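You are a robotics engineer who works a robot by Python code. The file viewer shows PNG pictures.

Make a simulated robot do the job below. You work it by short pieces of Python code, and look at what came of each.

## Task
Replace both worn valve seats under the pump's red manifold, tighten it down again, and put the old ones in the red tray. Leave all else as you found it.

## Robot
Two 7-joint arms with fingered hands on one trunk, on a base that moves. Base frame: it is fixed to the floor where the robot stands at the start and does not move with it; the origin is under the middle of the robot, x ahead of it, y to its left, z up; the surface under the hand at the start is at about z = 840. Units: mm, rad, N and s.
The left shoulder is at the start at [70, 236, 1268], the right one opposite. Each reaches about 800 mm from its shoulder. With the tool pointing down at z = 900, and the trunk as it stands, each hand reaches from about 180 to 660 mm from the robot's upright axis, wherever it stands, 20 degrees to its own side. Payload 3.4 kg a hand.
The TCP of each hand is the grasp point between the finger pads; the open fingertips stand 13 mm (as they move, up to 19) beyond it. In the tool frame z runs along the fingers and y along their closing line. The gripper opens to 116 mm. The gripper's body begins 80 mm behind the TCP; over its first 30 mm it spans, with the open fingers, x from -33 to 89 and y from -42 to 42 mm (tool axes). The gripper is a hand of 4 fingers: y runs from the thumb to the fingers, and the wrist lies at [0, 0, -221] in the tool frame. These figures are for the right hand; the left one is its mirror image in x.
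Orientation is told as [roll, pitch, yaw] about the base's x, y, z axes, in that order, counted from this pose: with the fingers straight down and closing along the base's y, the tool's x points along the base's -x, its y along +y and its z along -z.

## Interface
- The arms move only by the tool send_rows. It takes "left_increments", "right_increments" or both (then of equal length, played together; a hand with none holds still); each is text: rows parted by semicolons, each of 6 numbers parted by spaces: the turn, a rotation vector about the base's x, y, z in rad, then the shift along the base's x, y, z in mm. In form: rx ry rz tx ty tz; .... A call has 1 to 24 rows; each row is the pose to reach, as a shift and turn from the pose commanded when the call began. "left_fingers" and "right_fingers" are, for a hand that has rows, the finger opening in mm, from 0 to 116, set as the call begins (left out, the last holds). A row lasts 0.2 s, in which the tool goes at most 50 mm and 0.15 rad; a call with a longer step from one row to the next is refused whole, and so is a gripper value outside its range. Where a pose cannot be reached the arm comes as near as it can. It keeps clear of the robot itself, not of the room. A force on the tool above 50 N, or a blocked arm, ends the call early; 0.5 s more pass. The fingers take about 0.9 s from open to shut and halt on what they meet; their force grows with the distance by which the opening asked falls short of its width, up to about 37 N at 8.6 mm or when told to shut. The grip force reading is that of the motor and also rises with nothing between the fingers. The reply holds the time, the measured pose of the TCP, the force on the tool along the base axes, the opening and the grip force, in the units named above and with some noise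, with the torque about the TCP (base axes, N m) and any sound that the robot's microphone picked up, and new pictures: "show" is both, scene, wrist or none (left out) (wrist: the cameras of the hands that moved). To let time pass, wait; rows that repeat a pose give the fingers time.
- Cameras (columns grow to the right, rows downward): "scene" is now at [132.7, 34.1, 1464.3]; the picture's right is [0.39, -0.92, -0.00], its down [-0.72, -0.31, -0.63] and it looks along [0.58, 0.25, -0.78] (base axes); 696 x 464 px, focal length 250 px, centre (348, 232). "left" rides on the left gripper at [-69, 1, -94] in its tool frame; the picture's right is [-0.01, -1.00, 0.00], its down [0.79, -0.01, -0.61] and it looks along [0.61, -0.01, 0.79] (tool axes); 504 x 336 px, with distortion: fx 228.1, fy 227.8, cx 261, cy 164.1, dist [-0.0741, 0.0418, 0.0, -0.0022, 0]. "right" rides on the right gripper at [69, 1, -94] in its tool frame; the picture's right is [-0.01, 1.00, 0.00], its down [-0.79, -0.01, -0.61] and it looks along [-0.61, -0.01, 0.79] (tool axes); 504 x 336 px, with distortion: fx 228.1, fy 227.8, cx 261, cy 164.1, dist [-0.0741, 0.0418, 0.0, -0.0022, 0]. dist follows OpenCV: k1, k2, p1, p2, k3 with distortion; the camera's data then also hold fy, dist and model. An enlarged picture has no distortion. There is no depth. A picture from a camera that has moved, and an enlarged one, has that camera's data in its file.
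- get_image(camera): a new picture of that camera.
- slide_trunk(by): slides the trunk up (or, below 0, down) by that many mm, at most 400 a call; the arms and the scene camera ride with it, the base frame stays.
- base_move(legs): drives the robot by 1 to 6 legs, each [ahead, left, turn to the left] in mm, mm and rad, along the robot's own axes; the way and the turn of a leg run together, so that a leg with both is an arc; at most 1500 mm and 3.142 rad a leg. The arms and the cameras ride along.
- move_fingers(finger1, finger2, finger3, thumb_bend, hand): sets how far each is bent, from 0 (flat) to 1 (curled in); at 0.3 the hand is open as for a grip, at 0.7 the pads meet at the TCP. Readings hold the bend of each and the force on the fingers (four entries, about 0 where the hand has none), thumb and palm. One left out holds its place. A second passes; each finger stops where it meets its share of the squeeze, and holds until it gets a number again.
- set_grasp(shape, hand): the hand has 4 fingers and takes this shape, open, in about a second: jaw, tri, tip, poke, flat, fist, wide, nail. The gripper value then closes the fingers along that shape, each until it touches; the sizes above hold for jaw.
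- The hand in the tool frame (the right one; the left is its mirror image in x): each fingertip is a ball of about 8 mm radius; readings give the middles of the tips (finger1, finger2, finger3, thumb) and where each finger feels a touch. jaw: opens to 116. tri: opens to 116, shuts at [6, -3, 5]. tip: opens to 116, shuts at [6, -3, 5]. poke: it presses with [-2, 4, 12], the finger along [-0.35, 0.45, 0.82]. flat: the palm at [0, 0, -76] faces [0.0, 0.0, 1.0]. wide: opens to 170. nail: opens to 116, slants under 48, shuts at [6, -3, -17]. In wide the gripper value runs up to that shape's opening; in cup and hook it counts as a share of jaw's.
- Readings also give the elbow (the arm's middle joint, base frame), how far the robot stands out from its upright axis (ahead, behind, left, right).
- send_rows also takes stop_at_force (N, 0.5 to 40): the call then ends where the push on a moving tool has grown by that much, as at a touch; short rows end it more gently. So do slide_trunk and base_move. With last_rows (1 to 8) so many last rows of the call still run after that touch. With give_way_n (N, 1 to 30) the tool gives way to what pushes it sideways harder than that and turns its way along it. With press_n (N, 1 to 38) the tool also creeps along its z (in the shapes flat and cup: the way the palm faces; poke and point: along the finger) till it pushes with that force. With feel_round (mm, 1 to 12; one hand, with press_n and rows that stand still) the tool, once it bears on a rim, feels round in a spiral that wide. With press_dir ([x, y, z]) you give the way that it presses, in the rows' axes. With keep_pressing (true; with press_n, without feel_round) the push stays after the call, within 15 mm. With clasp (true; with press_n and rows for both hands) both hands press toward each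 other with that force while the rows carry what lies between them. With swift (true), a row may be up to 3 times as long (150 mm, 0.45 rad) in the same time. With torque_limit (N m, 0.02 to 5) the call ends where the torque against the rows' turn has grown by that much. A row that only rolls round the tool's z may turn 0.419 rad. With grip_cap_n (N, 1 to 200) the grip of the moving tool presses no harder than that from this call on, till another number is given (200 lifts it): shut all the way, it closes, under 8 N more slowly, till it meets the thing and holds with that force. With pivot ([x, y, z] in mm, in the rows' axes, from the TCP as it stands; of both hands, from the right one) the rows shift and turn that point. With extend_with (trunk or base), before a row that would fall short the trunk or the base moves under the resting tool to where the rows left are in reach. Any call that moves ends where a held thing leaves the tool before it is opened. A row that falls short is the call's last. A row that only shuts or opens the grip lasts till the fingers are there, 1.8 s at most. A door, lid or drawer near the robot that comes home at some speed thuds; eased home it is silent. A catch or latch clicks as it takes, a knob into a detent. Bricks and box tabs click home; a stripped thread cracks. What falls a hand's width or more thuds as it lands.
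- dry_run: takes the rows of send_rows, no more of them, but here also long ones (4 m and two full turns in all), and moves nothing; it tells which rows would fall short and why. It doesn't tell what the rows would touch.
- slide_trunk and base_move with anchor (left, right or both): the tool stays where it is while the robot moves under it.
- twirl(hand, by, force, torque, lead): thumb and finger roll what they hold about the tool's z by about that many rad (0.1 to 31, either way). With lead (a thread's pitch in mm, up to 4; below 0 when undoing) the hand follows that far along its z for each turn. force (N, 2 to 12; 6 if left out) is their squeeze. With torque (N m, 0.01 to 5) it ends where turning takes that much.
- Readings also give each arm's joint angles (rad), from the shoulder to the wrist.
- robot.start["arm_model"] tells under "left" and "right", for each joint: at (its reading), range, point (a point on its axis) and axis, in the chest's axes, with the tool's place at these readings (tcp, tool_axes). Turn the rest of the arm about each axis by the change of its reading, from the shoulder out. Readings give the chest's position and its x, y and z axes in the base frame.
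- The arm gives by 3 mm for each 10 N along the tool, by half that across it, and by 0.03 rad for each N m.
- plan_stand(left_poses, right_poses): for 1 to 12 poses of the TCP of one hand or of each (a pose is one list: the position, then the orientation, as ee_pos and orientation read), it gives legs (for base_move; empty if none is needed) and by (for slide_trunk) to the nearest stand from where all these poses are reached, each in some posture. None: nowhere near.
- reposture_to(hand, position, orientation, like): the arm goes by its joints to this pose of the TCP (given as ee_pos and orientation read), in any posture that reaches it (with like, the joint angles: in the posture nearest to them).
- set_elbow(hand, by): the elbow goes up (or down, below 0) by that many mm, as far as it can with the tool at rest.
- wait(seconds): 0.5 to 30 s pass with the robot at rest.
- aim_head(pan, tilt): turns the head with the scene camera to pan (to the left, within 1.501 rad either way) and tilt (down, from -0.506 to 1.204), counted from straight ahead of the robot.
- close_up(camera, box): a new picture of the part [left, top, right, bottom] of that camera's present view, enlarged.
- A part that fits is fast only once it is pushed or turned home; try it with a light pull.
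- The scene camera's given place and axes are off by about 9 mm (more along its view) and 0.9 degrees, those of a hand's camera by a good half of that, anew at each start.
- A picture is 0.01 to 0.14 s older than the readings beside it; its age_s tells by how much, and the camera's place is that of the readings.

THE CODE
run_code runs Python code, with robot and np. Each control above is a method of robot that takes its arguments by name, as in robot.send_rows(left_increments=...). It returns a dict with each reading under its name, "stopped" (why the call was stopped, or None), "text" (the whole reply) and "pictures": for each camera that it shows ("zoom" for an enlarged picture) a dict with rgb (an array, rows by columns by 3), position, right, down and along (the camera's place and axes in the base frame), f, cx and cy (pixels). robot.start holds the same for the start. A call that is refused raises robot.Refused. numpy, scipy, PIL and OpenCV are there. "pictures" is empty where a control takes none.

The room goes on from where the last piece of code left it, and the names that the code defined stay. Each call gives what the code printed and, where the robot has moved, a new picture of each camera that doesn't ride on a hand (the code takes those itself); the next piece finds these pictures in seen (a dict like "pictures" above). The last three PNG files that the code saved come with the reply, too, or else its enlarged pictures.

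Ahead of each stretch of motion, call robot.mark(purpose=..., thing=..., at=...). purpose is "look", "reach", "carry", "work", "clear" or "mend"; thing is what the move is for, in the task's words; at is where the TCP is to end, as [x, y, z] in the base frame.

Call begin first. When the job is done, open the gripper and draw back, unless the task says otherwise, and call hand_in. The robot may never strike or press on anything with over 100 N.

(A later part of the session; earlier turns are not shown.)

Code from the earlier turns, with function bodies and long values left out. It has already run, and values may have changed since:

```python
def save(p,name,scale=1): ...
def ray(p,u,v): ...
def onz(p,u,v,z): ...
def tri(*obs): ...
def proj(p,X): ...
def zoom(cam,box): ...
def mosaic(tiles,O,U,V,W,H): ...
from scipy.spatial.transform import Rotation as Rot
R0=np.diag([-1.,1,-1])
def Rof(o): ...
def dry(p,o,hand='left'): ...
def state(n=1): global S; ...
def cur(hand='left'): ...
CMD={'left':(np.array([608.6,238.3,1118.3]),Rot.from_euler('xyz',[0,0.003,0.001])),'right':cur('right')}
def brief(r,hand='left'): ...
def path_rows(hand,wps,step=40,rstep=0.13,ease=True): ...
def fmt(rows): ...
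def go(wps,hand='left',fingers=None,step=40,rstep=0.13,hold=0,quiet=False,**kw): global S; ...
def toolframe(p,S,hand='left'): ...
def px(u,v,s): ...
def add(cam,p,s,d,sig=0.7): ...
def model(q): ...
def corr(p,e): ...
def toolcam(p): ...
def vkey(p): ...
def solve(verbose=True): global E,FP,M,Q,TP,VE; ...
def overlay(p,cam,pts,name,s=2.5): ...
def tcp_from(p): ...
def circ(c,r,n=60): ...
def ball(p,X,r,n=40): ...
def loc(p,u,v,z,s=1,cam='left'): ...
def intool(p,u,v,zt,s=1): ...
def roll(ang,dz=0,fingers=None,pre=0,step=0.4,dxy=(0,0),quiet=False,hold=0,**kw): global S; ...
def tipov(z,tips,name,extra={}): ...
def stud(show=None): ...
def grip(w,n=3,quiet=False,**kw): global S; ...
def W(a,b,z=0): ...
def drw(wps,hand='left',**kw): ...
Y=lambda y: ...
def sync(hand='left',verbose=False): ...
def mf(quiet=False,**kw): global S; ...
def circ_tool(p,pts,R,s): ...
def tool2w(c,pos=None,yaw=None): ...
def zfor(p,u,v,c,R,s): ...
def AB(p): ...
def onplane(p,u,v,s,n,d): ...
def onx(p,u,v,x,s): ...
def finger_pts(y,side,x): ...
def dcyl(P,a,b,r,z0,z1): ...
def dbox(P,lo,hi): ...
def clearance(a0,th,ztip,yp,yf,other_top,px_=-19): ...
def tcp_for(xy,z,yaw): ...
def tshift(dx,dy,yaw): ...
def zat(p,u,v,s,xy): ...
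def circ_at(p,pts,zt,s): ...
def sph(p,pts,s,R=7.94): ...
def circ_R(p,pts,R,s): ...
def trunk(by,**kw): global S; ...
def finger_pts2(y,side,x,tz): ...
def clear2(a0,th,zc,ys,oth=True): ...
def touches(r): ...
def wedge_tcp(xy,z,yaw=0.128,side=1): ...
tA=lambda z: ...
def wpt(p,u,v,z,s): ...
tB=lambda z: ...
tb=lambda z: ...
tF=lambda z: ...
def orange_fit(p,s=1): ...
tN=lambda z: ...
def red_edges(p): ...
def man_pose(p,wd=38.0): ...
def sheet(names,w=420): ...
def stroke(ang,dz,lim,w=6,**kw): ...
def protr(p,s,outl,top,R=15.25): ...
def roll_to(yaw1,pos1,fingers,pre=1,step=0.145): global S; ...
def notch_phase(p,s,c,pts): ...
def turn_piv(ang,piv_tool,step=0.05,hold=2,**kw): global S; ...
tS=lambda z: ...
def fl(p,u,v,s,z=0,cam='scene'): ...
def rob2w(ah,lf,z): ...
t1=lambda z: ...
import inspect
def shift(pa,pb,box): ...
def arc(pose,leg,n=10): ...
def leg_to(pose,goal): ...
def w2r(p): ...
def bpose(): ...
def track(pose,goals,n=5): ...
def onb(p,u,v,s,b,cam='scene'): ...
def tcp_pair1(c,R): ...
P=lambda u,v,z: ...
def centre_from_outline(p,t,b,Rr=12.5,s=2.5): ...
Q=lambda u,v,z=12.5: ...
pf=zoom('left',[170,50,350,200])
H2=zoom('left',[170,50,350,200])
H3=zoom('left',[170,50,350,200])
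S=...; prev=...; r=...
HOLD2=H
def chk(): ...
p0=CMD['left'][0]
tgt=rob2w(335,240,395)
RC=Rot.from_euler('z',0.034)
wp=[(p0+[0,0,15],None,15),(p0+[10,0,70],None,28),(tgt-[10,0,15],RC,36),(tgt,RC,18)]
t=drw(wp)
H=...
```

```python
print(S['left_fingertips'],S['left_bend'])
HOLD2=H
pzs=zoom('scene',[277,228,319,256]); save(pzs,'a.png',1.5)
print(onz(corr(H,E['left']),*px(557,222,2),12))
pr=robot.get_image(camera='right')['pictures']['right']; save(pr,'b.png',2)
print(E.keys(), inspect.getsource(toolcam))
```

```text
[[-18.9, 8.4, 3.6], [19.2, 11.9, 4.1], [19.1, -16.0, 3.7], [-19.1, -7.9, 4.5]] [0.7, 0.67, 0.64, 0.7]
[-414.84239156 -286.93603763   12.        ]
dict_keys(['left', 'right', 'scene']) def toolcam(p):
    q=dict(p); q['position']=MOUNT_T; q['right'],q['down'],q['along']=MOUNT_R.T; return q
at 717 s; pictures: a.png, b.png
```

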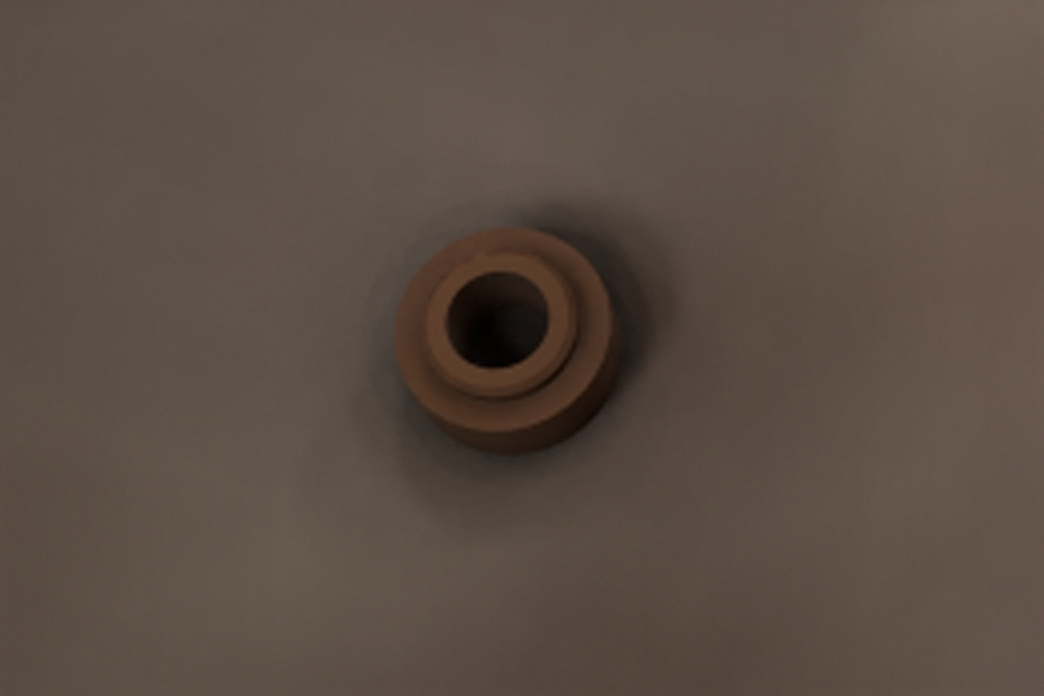

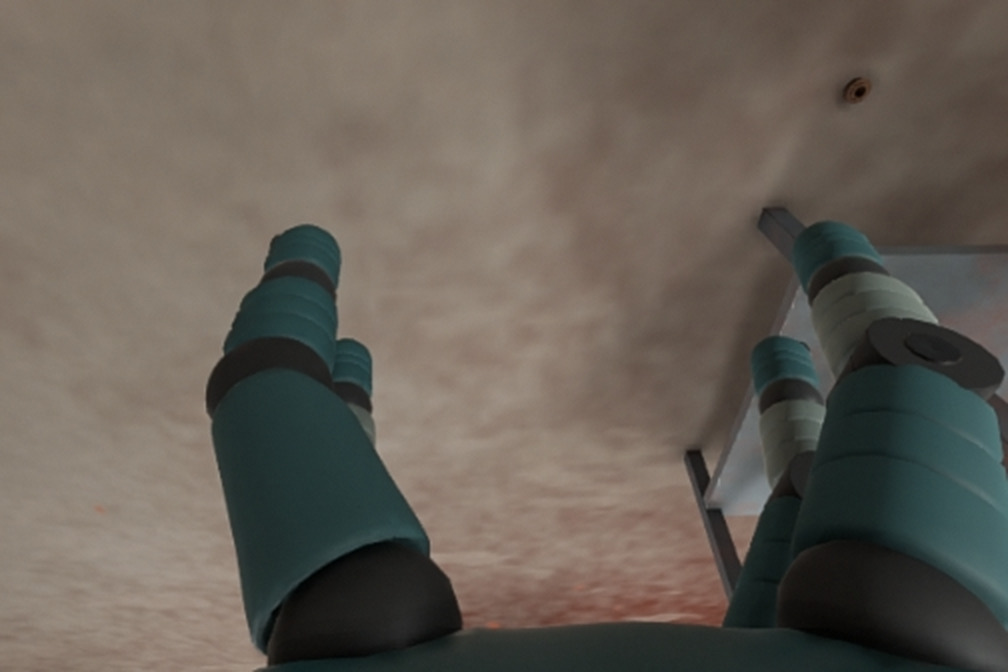

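```python
print(E['right'])
s1=onz(corr(pzs,E['scene']),*px(503,329,1.5),11); s2=onz(corr(H,E['left']),*px(557,222,2),12); s3=onz(pr,*px(858,90,2),11)
print(s1,s2,s3,w2r(s1))
FS1=(s1+s2)/2; FS1[2]=0
CMD['right']=cur('right'); sync('right',True)
YR=S['robot x, y, heading'][2]
RR=Rot.from_euler('z',YR)
def tcpR(c,z,R=None):
    R=RR if R is None else R
    q=np.array([c[0],c[1],z])-R.as_matrix()@R0@np.array([19,0,0]); return q
p0=CMD['right'][0]; T=tcpR(FS1,50)
mid=p0+(T-p0)*np.array([0.55,0.55,0.72])
wpR=[(mid,RR,42),(T+[0,0,25],RR,38),(T,RR,13)]
print(T,len(path_rows('right',wpR)[0]),drw(wpR,'right'))
print(drw(wpR+[(tcpR(FS1,12),RR,38)],'right')[:80])
```

```text
[-5.69127770e-03 -8.48832927e-03 -3.50632404e-03 -9.31092906e+00
  3.88999679e+00 -6.81532958e+00]
[-413.4880405  -289.44845026   11.        ] [-414.84239156 -286.93603763   12.        ] [-405.68107715 -282.13808811   11.        ] [358.44577564 112.84499968]
cmd est [-780.84 -313.29  471.18] had [-781.2 -313.8  472.3]
[-411.64949513 -307.02495879   50.        ] 17 every row is in reach
right fingertips at the last pose, as now bent (base frame): [[-349.0, -280.0, 45.0], [-344.0, -317.0, 45.0], [-474.0, -335.0, 45.0], [-480.0, -298.0, 45.0]]
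every row is in reach
right fingertips at the last pose, as now bent (base frame
at 717 s; pictures: scene
```

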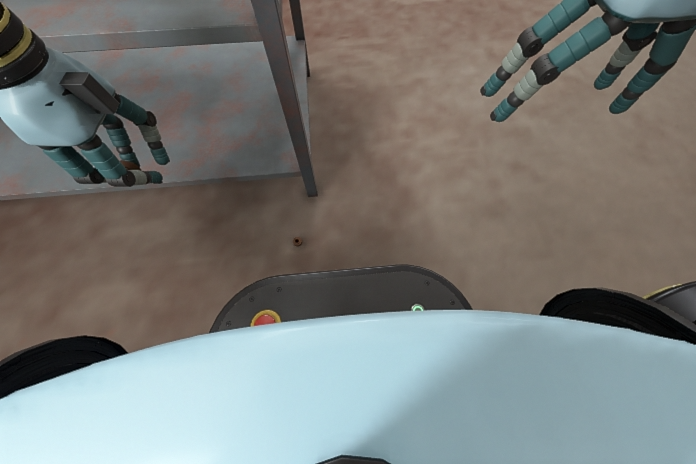

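```python
robot.mark(purpose='mend',thing='worn valve seat that slipped to the floor',at=[float(x) for x in tcpR(FS1,13)])
go(wpR,hand='right',fingers=36,hold=1)
print(S['right_fingertips'],S['right_bend'],S['right_elbow'],S['left_finger forces'])
pr=robot.get_image(camera='right')['pictures']['right']; save(pr,'a.png',2)
pq=zoom('right',[190,50,370,200]); save(pq,'b.png',2.5)
```

```text
t 721.7 stopped: None | ee_pos=[-412.4, -308.1, 49.6] orientation=[-0.003, 0.003, -1.44] contact_force=[-0.1, 0.5, -0.4] wrist_torque=[-0.01, -0.03, 0.03] grip_width=36.3 gripper_force=0.0 finger forces=[0.0, 0.1, 0.1, 0.0, 0.1, 0.0]
    ["right joints allow a turn about the tool's z of: [0.0, -5.934]"]
[[19.1, 26.3, 5.6], [-19.5, 25.4, 5.0], [-18.5, -26.1, 5.8], [18.4, -25.8, 4.2]] [0.58, 0.58, 0.58, 0.57] [-652.3, -272.0, 458.4] [12.6, 0.1, 0.0, 0.0, 10.9, 0.1]
at 722 s; pictures: scene, a.png, b.png
```

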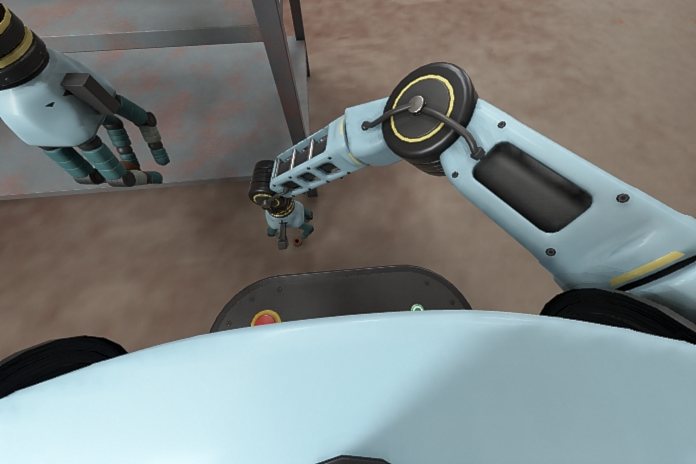

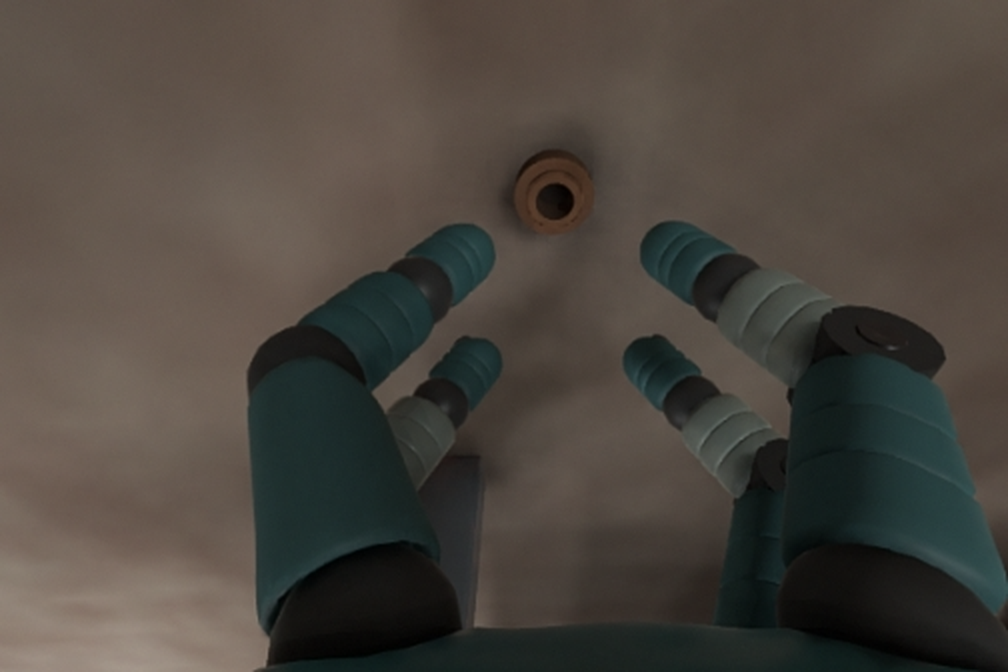

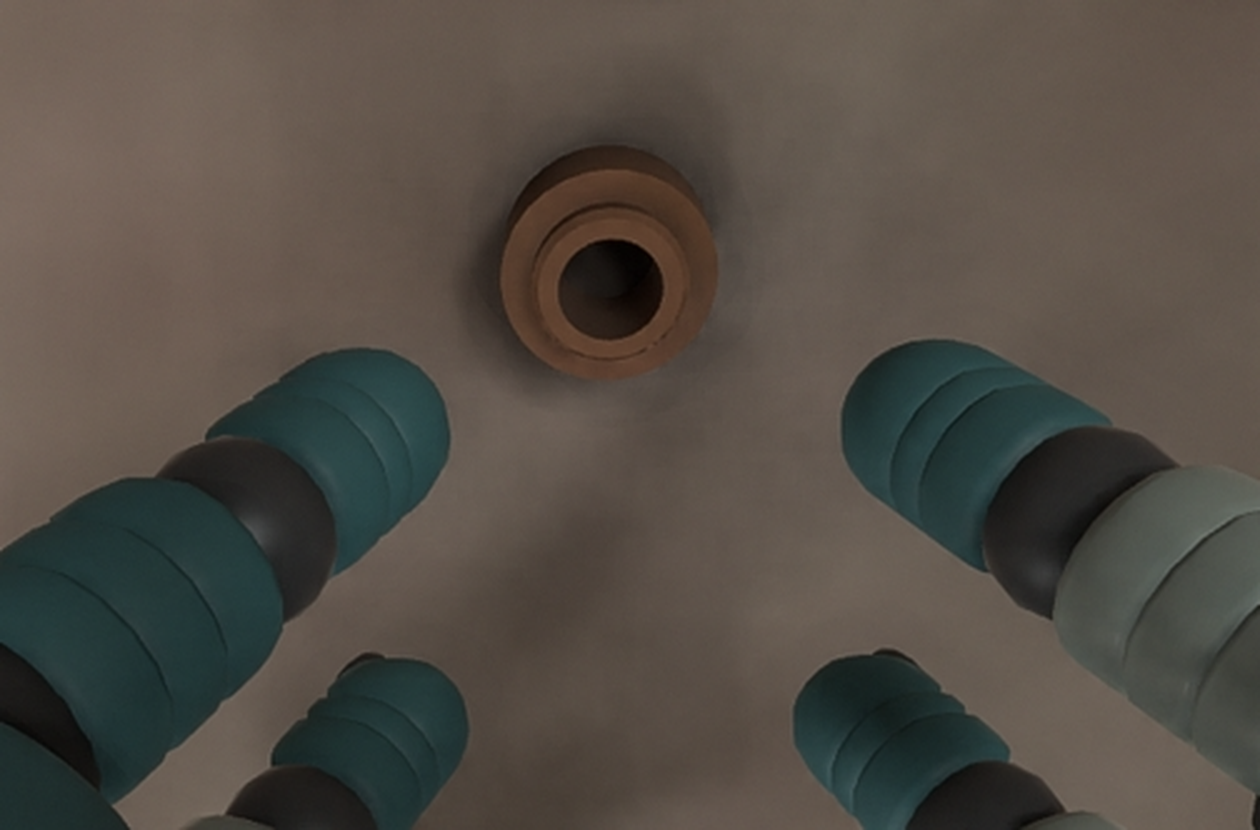

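```python
from scipy.optimize import least_squares
Rt=Rof(S['right_orientation']); tcp=np.array(S['right_ee_pos'])
MRr=Rt.T@np.stack([pq['right'],pq['down'],pq['along']],1); MTr=Rt.T@(np.array(pq['position'])-tcp)
prm=Rt.T@np.stack([pr['right'],pr['down'],pr['along']],1)
print(MTr,MRr.round(3),prm.round(3),pq['f'],pq['cx'],pq['cy'])
def toolcamR(p):
    q=dict(p); q['position']=MTr; q['right'],q['down'],q['along']=MRr.T; return q
obs=[(pq,(365,434),2.5,[18.7,-25.9,4.7],0.4),(pq,(927,426),2.5,[19,26.2,5.2],0.4),(pq,(395,730),2.5,[-18.8,-26,5.4],0.4),(pq,(866,726),2.5,[-19.2,25.6,5.0],0.4),
     (pr,(305,260),2,[18.6,-65.9,5.0],0.9),(pr,(829,257),2,[18.8,65.7,5.1],0.9),(pr,(780,365),2,[-19,65.8,4.9],0.9)]
def res(e):
    out=list(e[:3]/0.009)+list(e[3:]/5)
    for p_,uv,s,X,sg in obs:
        o,d=ray(corr(toolcamR(p_),e),*px(*uv,s)); v=np.array(X)-o; out+=list((v-d*(v@d))/sg)
    return np.array(out)
sol=least_squares(res,np.zeros(6)); ER=sol.x; print(ER.round(4),(res(ER)[6:].reshape(-1,3)).round(1))
def intoolR(p,u,v,zt,s=1): return onz(corr(toolcamR(p),ER),*px(u,v,s),zt)
def circR(p,pts,zt,s):
    P=np.array([intoolR(p,u,v,zt,s) for u,v in pts]); A_=np.c_[2*P[:,:2],np.ones(len(P))]
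    q=np.linalg.lstsq(A_,(P[:,:2]**2).sum(1),rcond=None)[0]; return q[:2].round(2),round(float(np.sqrt(q[2]+q[0]**2+q[1]**2)),2)
for zt in (32,35,38,41):
    print(zt,circR(pq,[(501,277),(718,272),(610,380),(610,168),(533,350),(686,348),(532,199),(688,198)],zt,2.5),circR(pq,[(559,290),(664,288),(611,239),(611,340)],zt-4.5,2.5))
```

```text
[ 69.34092117   0.73221828 -94.39502374] [[-0.007 -0.794 -0.608]
 [ 1.    -0.007 -0.003]
 [-0.002 -0.608  0.794]] [[-0.007 -0.794 -0.608]
 [ 1.    -0.007 -0.003]
 [-0.002 -0.608  0.794]] 490.4 208.6 252.8
[-5.40000e-03 -9.20000e-03  2.00000e-03 -1.10031e+01 -2.13220e+00
 -3.30670e+00] [[ 0.  -0.  -0. ]
 [ 0.9  1.   0.1]
 [-0.2  0.3 -0.1]
 [-1.5 -1.2 -0.9]
 [ 0.5  0.4  0.5]
 [ 1.1 -0.6  1. ]
 [ 0.3 -0.3  0.5]]
32 (array([22.26, -2.08]), 11.75) (array([22.81, -2.11]), 5.48)
35 (array([21.07, -1.88]), 12.02) (array([21.59, -1.91]), 5.62)
38 (array([19.88, -1.69]), 12.3) (array([20.36, -1.71]), 5.75)
41 (array([18.68, -1.5 ]), 12.58) (array([19.14, -1.52]), 5.89)
at 722 s; pictures: none, as the robot has not moved
```

```python
robot.mark(purpose='reach',thing='worn valve seat on the floor',at=[float(x) for x in tcpR(FS1,13)])
d=Rt@np.array([0.6,-1.7,0]); d[2]=0
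p0=CMD['right'][0]; print(p0)
go([(p0+d+[0,0,-22],None,11),(p0+d+[0,0,-36.5],None,5)],hand='right',hold=1,stop_at_force=4)
pq=zoom('right',[190,50,370,200]); save(pq,'b.png',2.5); print(S['right_fingertips'])
```

```text
[-411.64949513 -307.02495879   50.        ]
t 723.6 stopped: None | ee_pos=[-414.9, -307.9, 14.2] orientation=[-0.003, 0.005, -1.44] contact_force=[0.6, 0.0, -0.5] wrist_torque=[-0.03, -0.03, 0.0] grip_width=36.3 gripper_force=0.0 finger forces=[0.0, 0.0, 0.0, 0.0, 0.0, 0.0]
    ["right joints allow a turn about the tool's z of: [0.0, -5.934]"]
[[19.1, 26.3, 5.6], [-19.5, 25.4, 5.0], [-18.5, -26.1, 5.8], [18.4, -25.8, 4.2]]
at 724 s; pictures: scene, b.png
```

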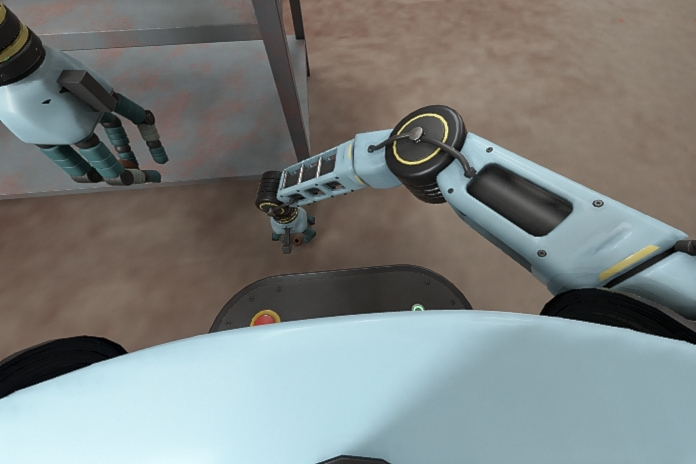

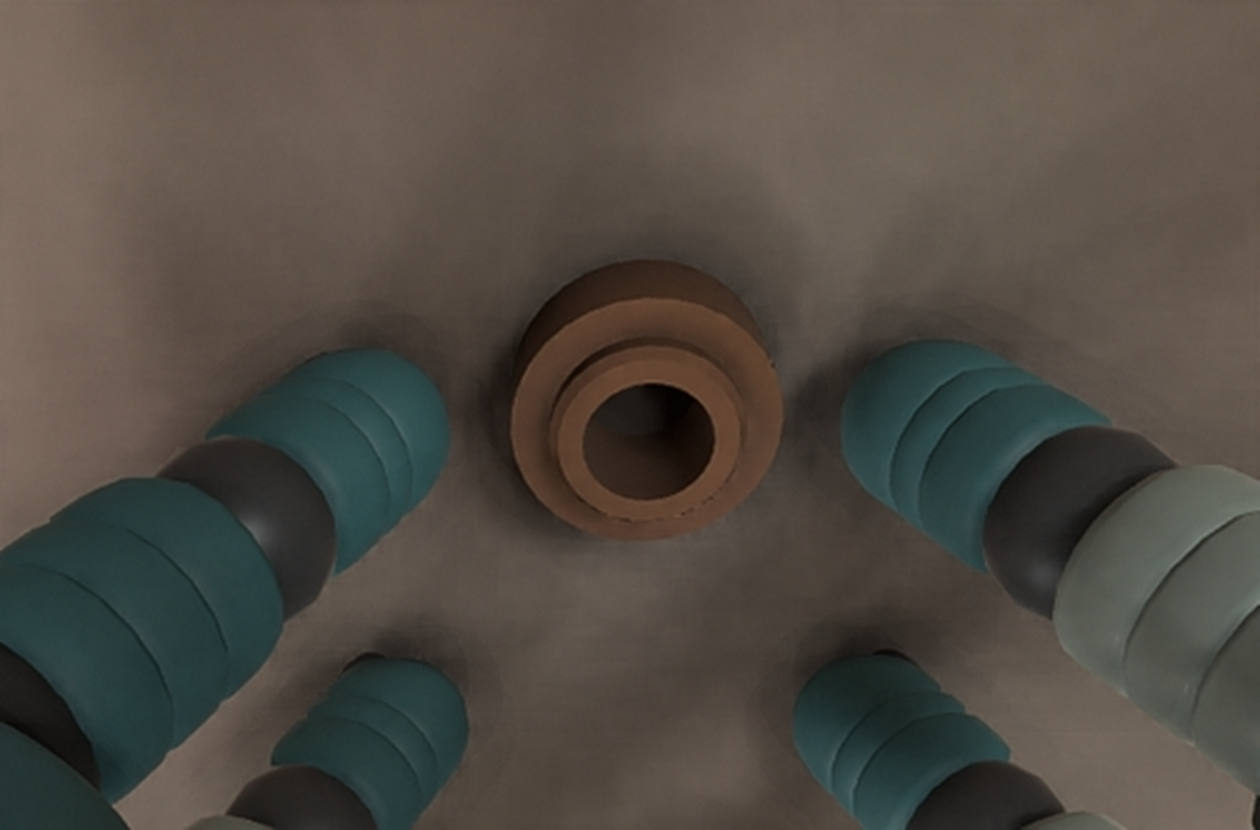

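```python
for zt in (0,2,4,6):
    print(zt,circR(pq,[(511,420),(783,415),(648,297),(647,541),(550,505),(745,503),(549,335),(745,332)],zt,2.5),circR(pq,[(583,442),(715,440),(649,383),(649,500)],zt-4.5,2.5))
print(intoolR(pq,451,434,5,2.5),intoolR(pq,841,426,5,2.5))
```

```text
0 (array([21.62, -0.45]), 11.88) (array([22.5 , -0.68]), 5.54)
2 (array([20.54, -0.25]), 12.13) (array([21.39, -0.47]), 5.67)
4 (array([19.46, -0.04]), 12.38) (array([20.28, -0.26]), 5.79)
6 (array([18.39,  0.16]), 12.62) (array([19.17, -0.05]), 5.91)
[ 18.43678761 -17.9874563    5.        ] [18.81540745 17.85710411  5.        ]
at 724 s; pictures: none, as the robot has not moved
```

```python
d=Rt@np.array([0.4,0,0]); d[2]=0
p0=CMD['right'][0]
go([(p0+d+[0,0,-3.0],None,1.5)],hand='right',hold=2,stop_at_force=4)
pq=zoom('right',[190,50,370,200]); save(pq,'b.png',2.5); print(S['right_fingertips'],touches(S))
```

```text
t 724.8 stopped: stopped in row 3 (right hand): the force on the tool changed by as much as was asked; the commanded pose now lies on the row's line, as far along as the tool got | ee_pos=[-414.0, -308.4, 14.7] orientation=[-0.003, 0.003, -1.44] contact_force=[0.2, 1.0, -1.4] wrist_torque=[-0.01, 0.01, 0.02] grip_width=36.5 gripper_force=0.1 finger forces=[0.0, 0.1, 0.0, 0.0, 0.1, 0.0]
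    ["right joints allow a turn about the tool's z of: [0.0, -5.934]", "stopped in row 3 (right hand): the force on the tool changed by as much as was asked; the commanded pose now lies on the row's line, as far along as the tool got"]
[[19.1, 26.3, 5.6], [-19.5, 25.4, 5.0], [-18.5, -26.1, 5.8], [18.4, -25.8, 4.2]] ['left_touch: [[-18.4, 7.1, 2.3], -, -, [-19.3, -5.6, 2.3]]']
at 725 s; pictures: scene, b.png
```

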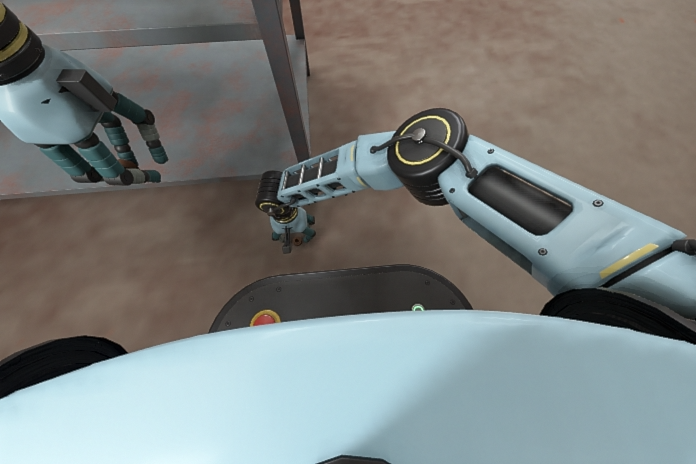

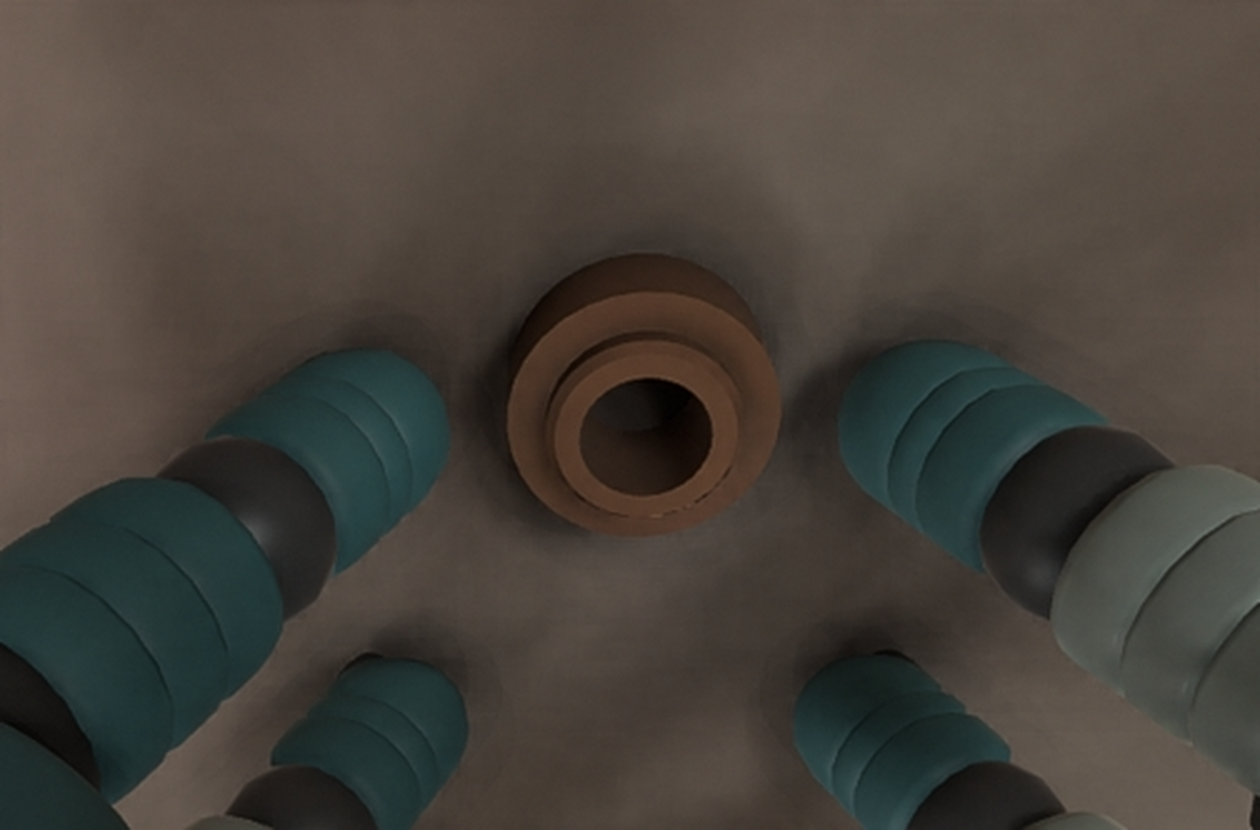

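```python
CMD['right']=(CMD['right'][0],RR); sync('right',True)
d=Rt@np.array([0.8,0,0]); d[2]=0
p0=CMD['right'][0]
go([(p0+d+[0,0,-0.8],None,1.5)],hand='right',hold=1)
pq=zoom('right',[190,50,370,200]); save(pq,'b.png',2.5); print(S['right_fingertips'],touches(S))
```

```text
cmd est [-413.22 -306.87   13.4 ] had [-414.  -308.4   14.7]
t 725.5 stopped: None | ee_pos=[-412.4, -306.1, 14.9] orientation=[-0.003, 0.003, -1.44] contact_force=[-0.1, -0.7, 1.6] wrist_torque=[-0.03, 0.01, 0.0] grip_width=36.4 gripper_force=0.1 finger forces=[0.6, 0.4, 0.5, 0.0, 0.1, 0.0]
    ["right joints allow a turn about the tool's z of: [0.0, -5.934]"]
[[19.1, 26.3, 5.6], [-19.5, 25.4, 5.0], [-18.5, -26.1, 5.8], [18.4, -25.8, 4.2]] ['left_touch: [[-19.1, 6.8, 1.6], -, -, [-19.2, -5.9, 1.5]]', 'right_touch: [[16.8, 28.0, 14.0], -, [-20.0, -27.8, 14.0], -]']
at 726 s; pictures: scene, b.png
```

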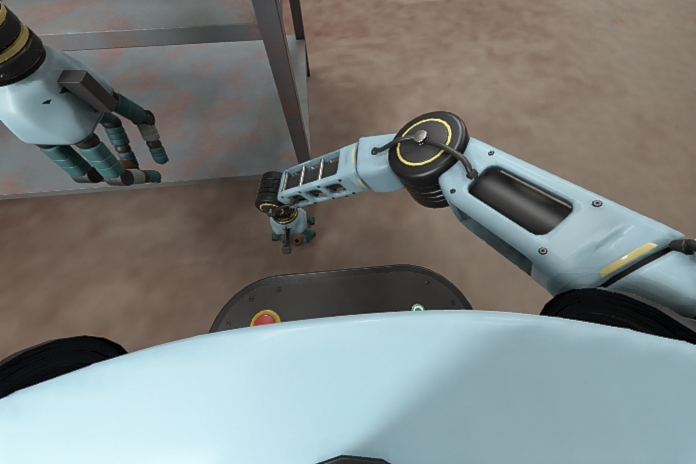

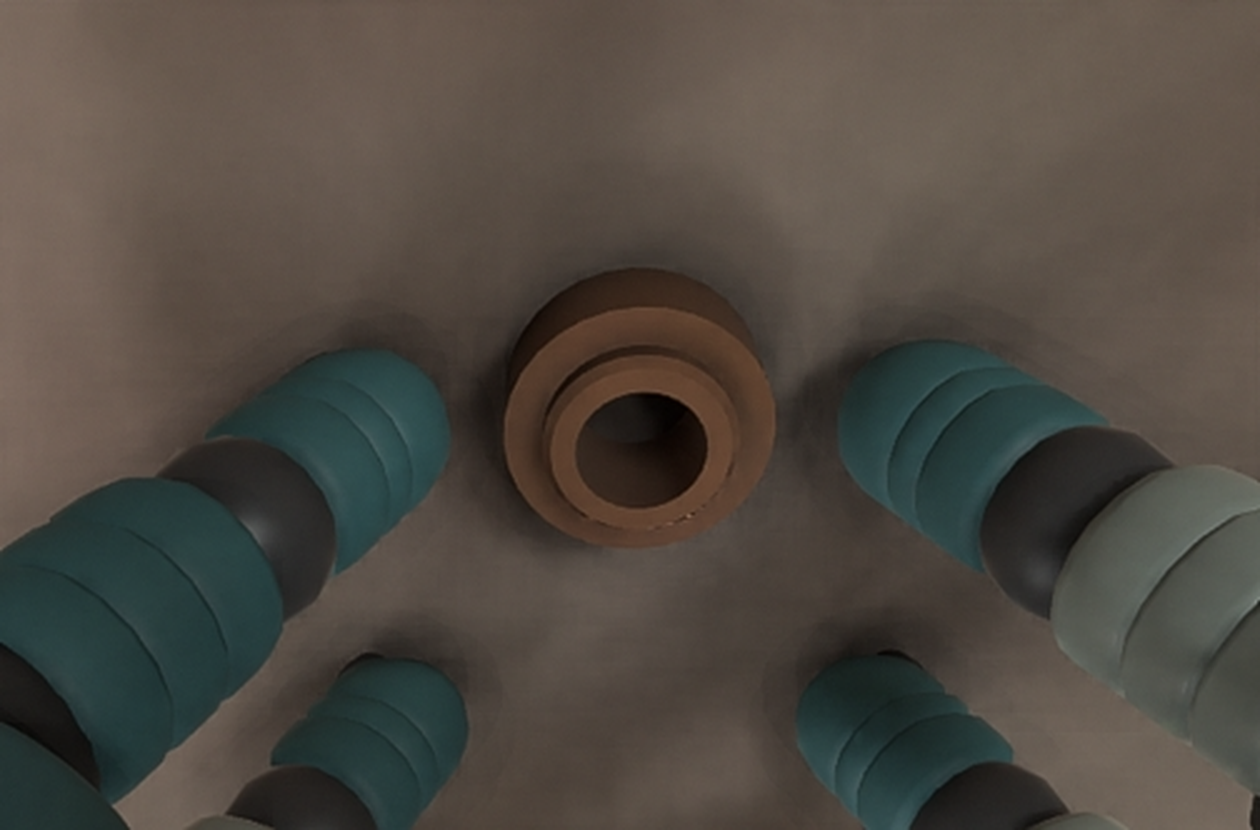

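```python
robot.mark(purpose='work',thing='pinch the worn valve seat on the floor',at=[float(x) for x in S['right_ee_pos']])
r=robot.move_fingers(hand='right',finger1=0.64,thumb_bend=0.64); S=r; brief(r,'right'); print(S['right_fingertips'],S['right_bend'],touches(S))
pq=zoom('right',[190,50,370,200]); save(pq,'b.png',2.5)
```

```text
t 726.9 stopped: None | ee_pos=[-413.5, -305.9, 15.0] orientation=[0.002, 0.004, -1.435] contact_force=[-0.3, -0.2, 4.4] wrist_torque=[0.08, -0.09, 0.03] grip_width=20.7 gripper_force=8.4 finger forces=[10.3, 0.0, 0.0, 0.1, 6.2, 0.0]
[[19.4, 18.9, 6.0], [-19.5, 25.4, 5.0], [-18.5, -26.1, 5.8], [19.4, -15.4, 4.1]] [0.62, 0.57, 0.58, 0.64] ['left_touch: [[-19.0, 7.2, 2.2], -, -, [-19.0, -6.0, 2.3]]', 'right_touch: [[18.1, 17.1, 9.2], -, -, [18.7, -10.1, 5.1]]']
at 727 s; pictures: scene, b.png
```

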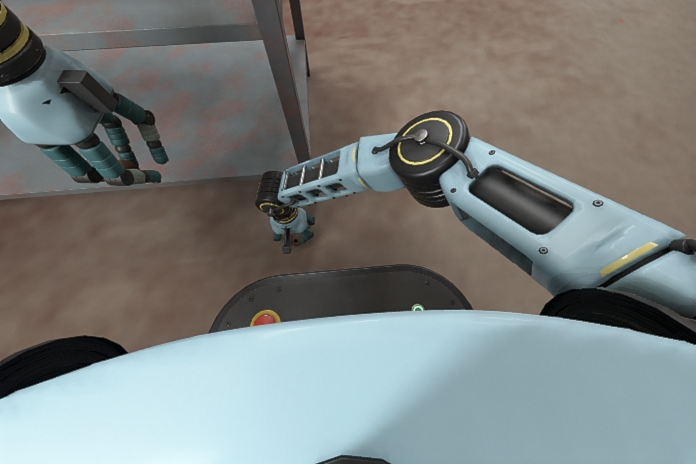

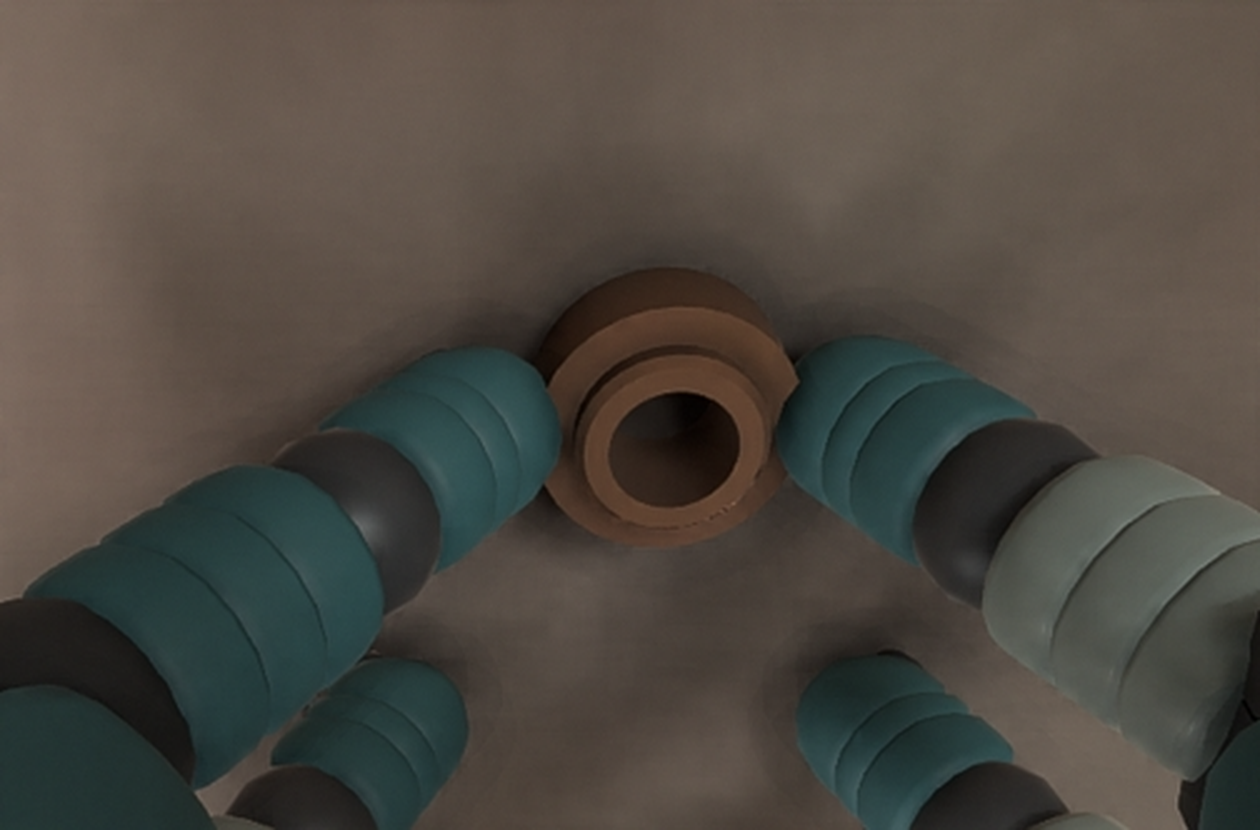

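```python
robot.mark(purpose='carry',thing='worn valve seat (right hand)',at=[float(x) for x in rob2w(340,-240,400)])
p0=CMD['right'][0]
go([(p0+[0,0,12],None,4)],hand='right',hold=2)
print(S['right_fingertips'],S['right_bend'],touches(S))
G1=zoom('right',[190,50,370,200]); save(G1,'b.png',2.5)
pzs=zoom('scene',[270,218,324,254]); save(pzs,'a.png',1.5)
```

```text
t 728.5 stopped: None | ee_pos=[-413.5, -306.1, 24.5] orientation=[-0.003, 0.001, -1.438] contact_force=[0.3, 0.5, -0.4] wrist_torque=[0.01, 0.0, 0.0] grip_width=21.8 gripper_force=2.8 finger forces=[3.0, 0.0, 0.0, 0.0, 3.0, 0.0]
    ["right joints allow a turn about the tool's z of: [0.0, -5.934]"]
[[19.3, 19.0, 5.6], [-19.5, 25.4, 5.0], [-18.5, -26.1, 5.8], [19.3, -17.1, 4.8]] [0.62, 0.57, 0.58, 0.63] ['left_touch: [[-19.7, 7.1, 2.2], -, -, [-19.3, -5.8, 2.4]]', 'right_touch: [[17.8, 11.5, 5.9], -, -, [18.6, -12.2, 5.4]]']
at 728 s; pictures: scene, b.png, a.png
```

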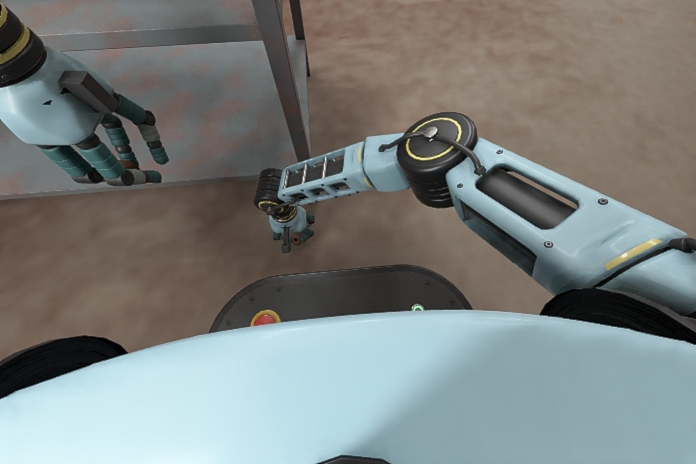

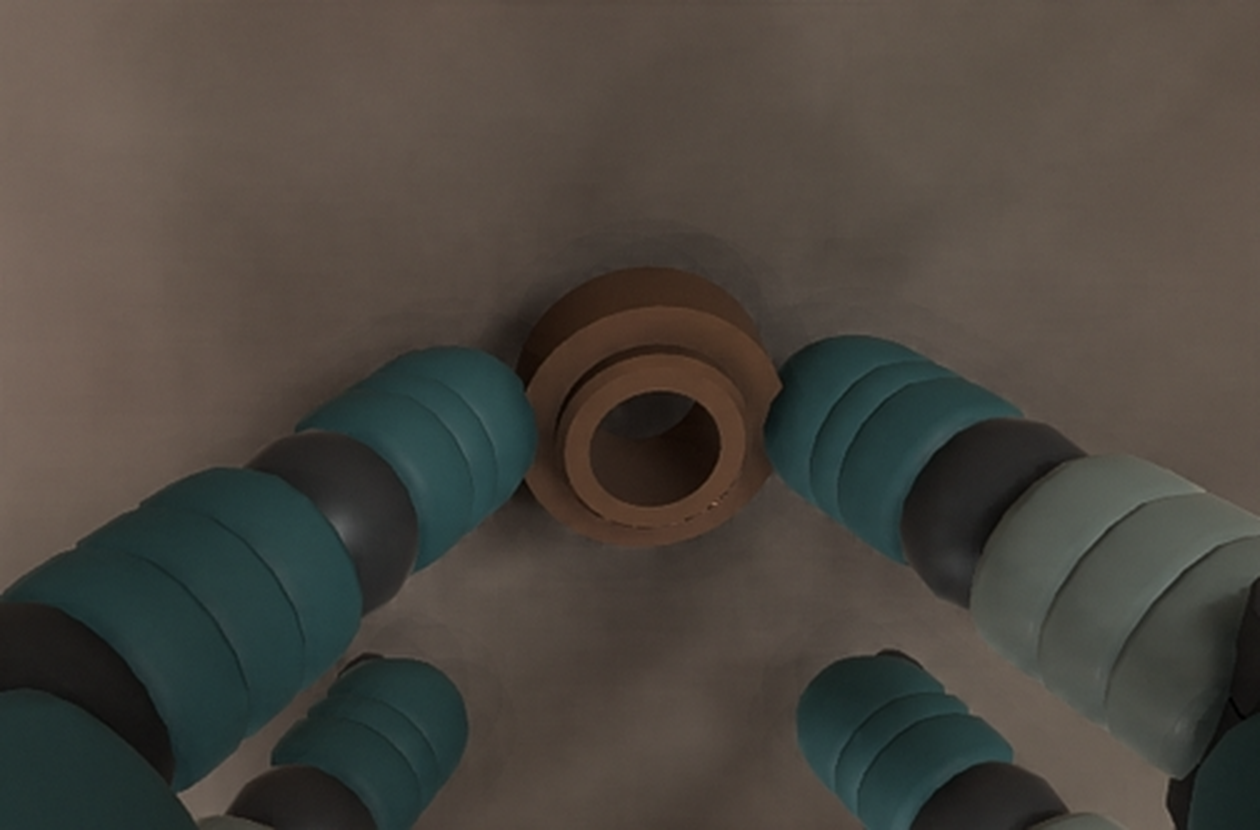

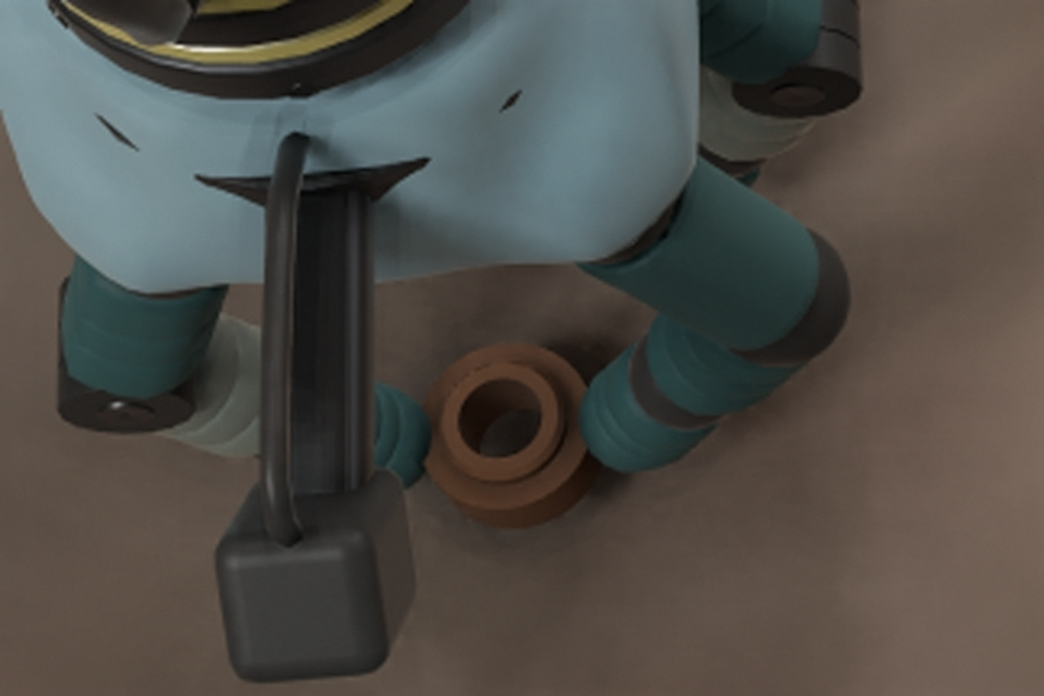

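```python
r=robot.wait(seconds=3); S=r; brief(r,'right'); print(touches(S))
G2=zoom('right',[190,50,370,200]); sh=shift(G1,G2,(560,340,750,540)); print(sh); save(G2,'b.png',2)
def chkR():
    G=zoom('right',[190,50,370,200]); print('right seat shift',shift(G2,G,(560,340,750,540)),S['right_finger forces'],'left',S['left_finger forces'],touches(S)); return G
p0=CMD['right'][0]; tgt=rob2w(340,-240,400)
wpR=[(p0+[0,0,12],None,12),(p0+[-15,0,55],None,22),(tgt-[-15,0,25],RR,28),(tgt,RR,15)]
print(len(path_rows('right',wpR)[0]),drw(wpR,'right')[:60])
```

```text
t 731.5 stopped: None | ee_pos=[-413.5, -306.1, 24.5] orientation=[-0.003, 0.001, -1.438] contact_force=[-0.2, 0.5, -0.6] wrist_torque=[0.0, 0.02, -0.02] grip_width=20.9 gripper_force=4.2 finger forces=[4.5, 0.1, 0.0, 0.0, 4.4, 0.1]
['left_touch: [[-19.5, 7.2, 1.9], -, -, [-19.2, -6.3, 2.1]]', 'right_touch: [[17.6, 13.2, 6.2], -, -, [18.8, -10.8, 5.6]]']
(5.47, -0.89, 0.976)
22 every row is in reach
right fingertips at the last pose, as
at 731 s; pictures: scene, b.png
```

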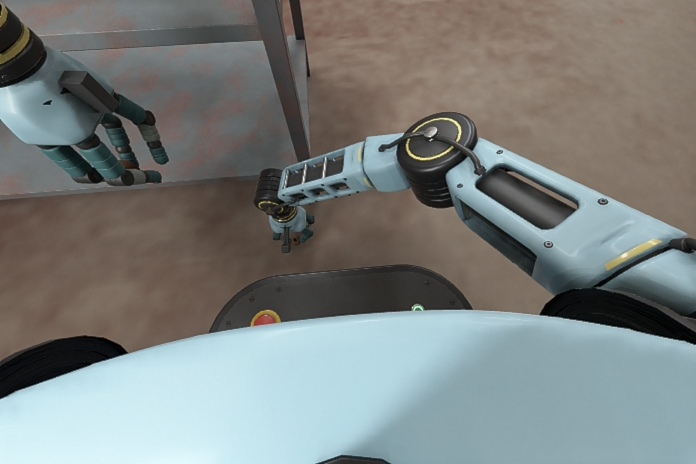

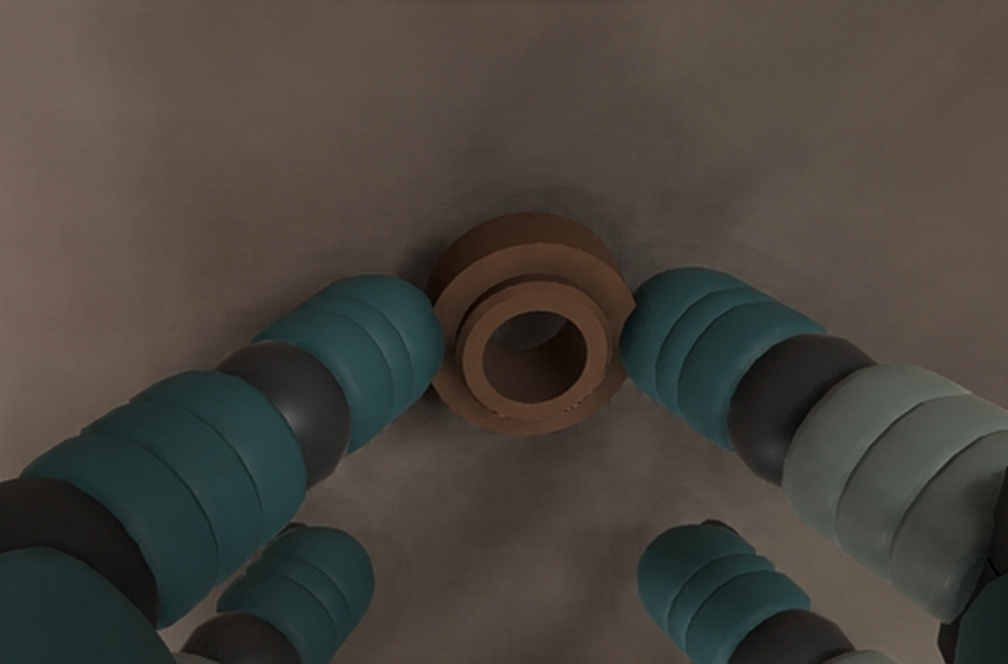

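```python
r=robot.wait(seconds=1.5); S=r
G=chkR()
if abs(shift(G2,G,(560,340,750,540))[0])<0.5 and abs(shift(G2,G,(560,340,750,540))[1])<0.5:
    go(wpR,hand='right'); G=chkR(); save(G,'b.png',2); print(S['right_elbow'],S['stands out'],S['trunk travel left (down, up)'])
```

```text
right seat shift (0.0, -0.0, 0.998) [4.6, 0.1, 0.0, 0.0, 4.5, 0.0] left [12.6, 0.0, 0.0, 0.0, 10.8, 0.0] ['left_touch: [[-18.2, 7.4, 1.6], -, -, [-18.3, -6.2, 2.5]]', 'right_touch: [[17.2, 13.8, 6.0], -, -, [17.9, -11.6, 4.2]]']
t 737.8 stopped: None | ee_pos=[-765.7, -317.5, 400.5] orientation=[-0.001, 0.001, -1.438] contact_force=[0.2, -0.8, -0.3] wrist_torque=[0.02, 0.0, -0.03] grip_width=21.1 gripper_force=4.6 finger forces=[4.5, 0.1, 0.0, 0.1, 4.5, 0.0]
    ["right joints allow a turn about the tool's z of: [0.349, -5.585]"]
right seat shift (0.38, 1.11, 0.538) [4.5, 0.1, 0.0, 0.1, 4.5, 0.0] left [12.8, 0.0, 0.0, 0.1, 10.7, 0.0] ['left_touch: [[-19.1, 7.8, 1.9], -, -, [-18.9, -6.0, 2.1]]', 'right_touch: [[17.8, 14.6, 5.3], -, -, [18.6, -10.0, 5.3]]']
[-1025.8, -203.1, 510.3] [393.0, 263.0, 553.0, 550.0] [-7.0, 933.0]
at 738 s; pictures: scene, b.png
```

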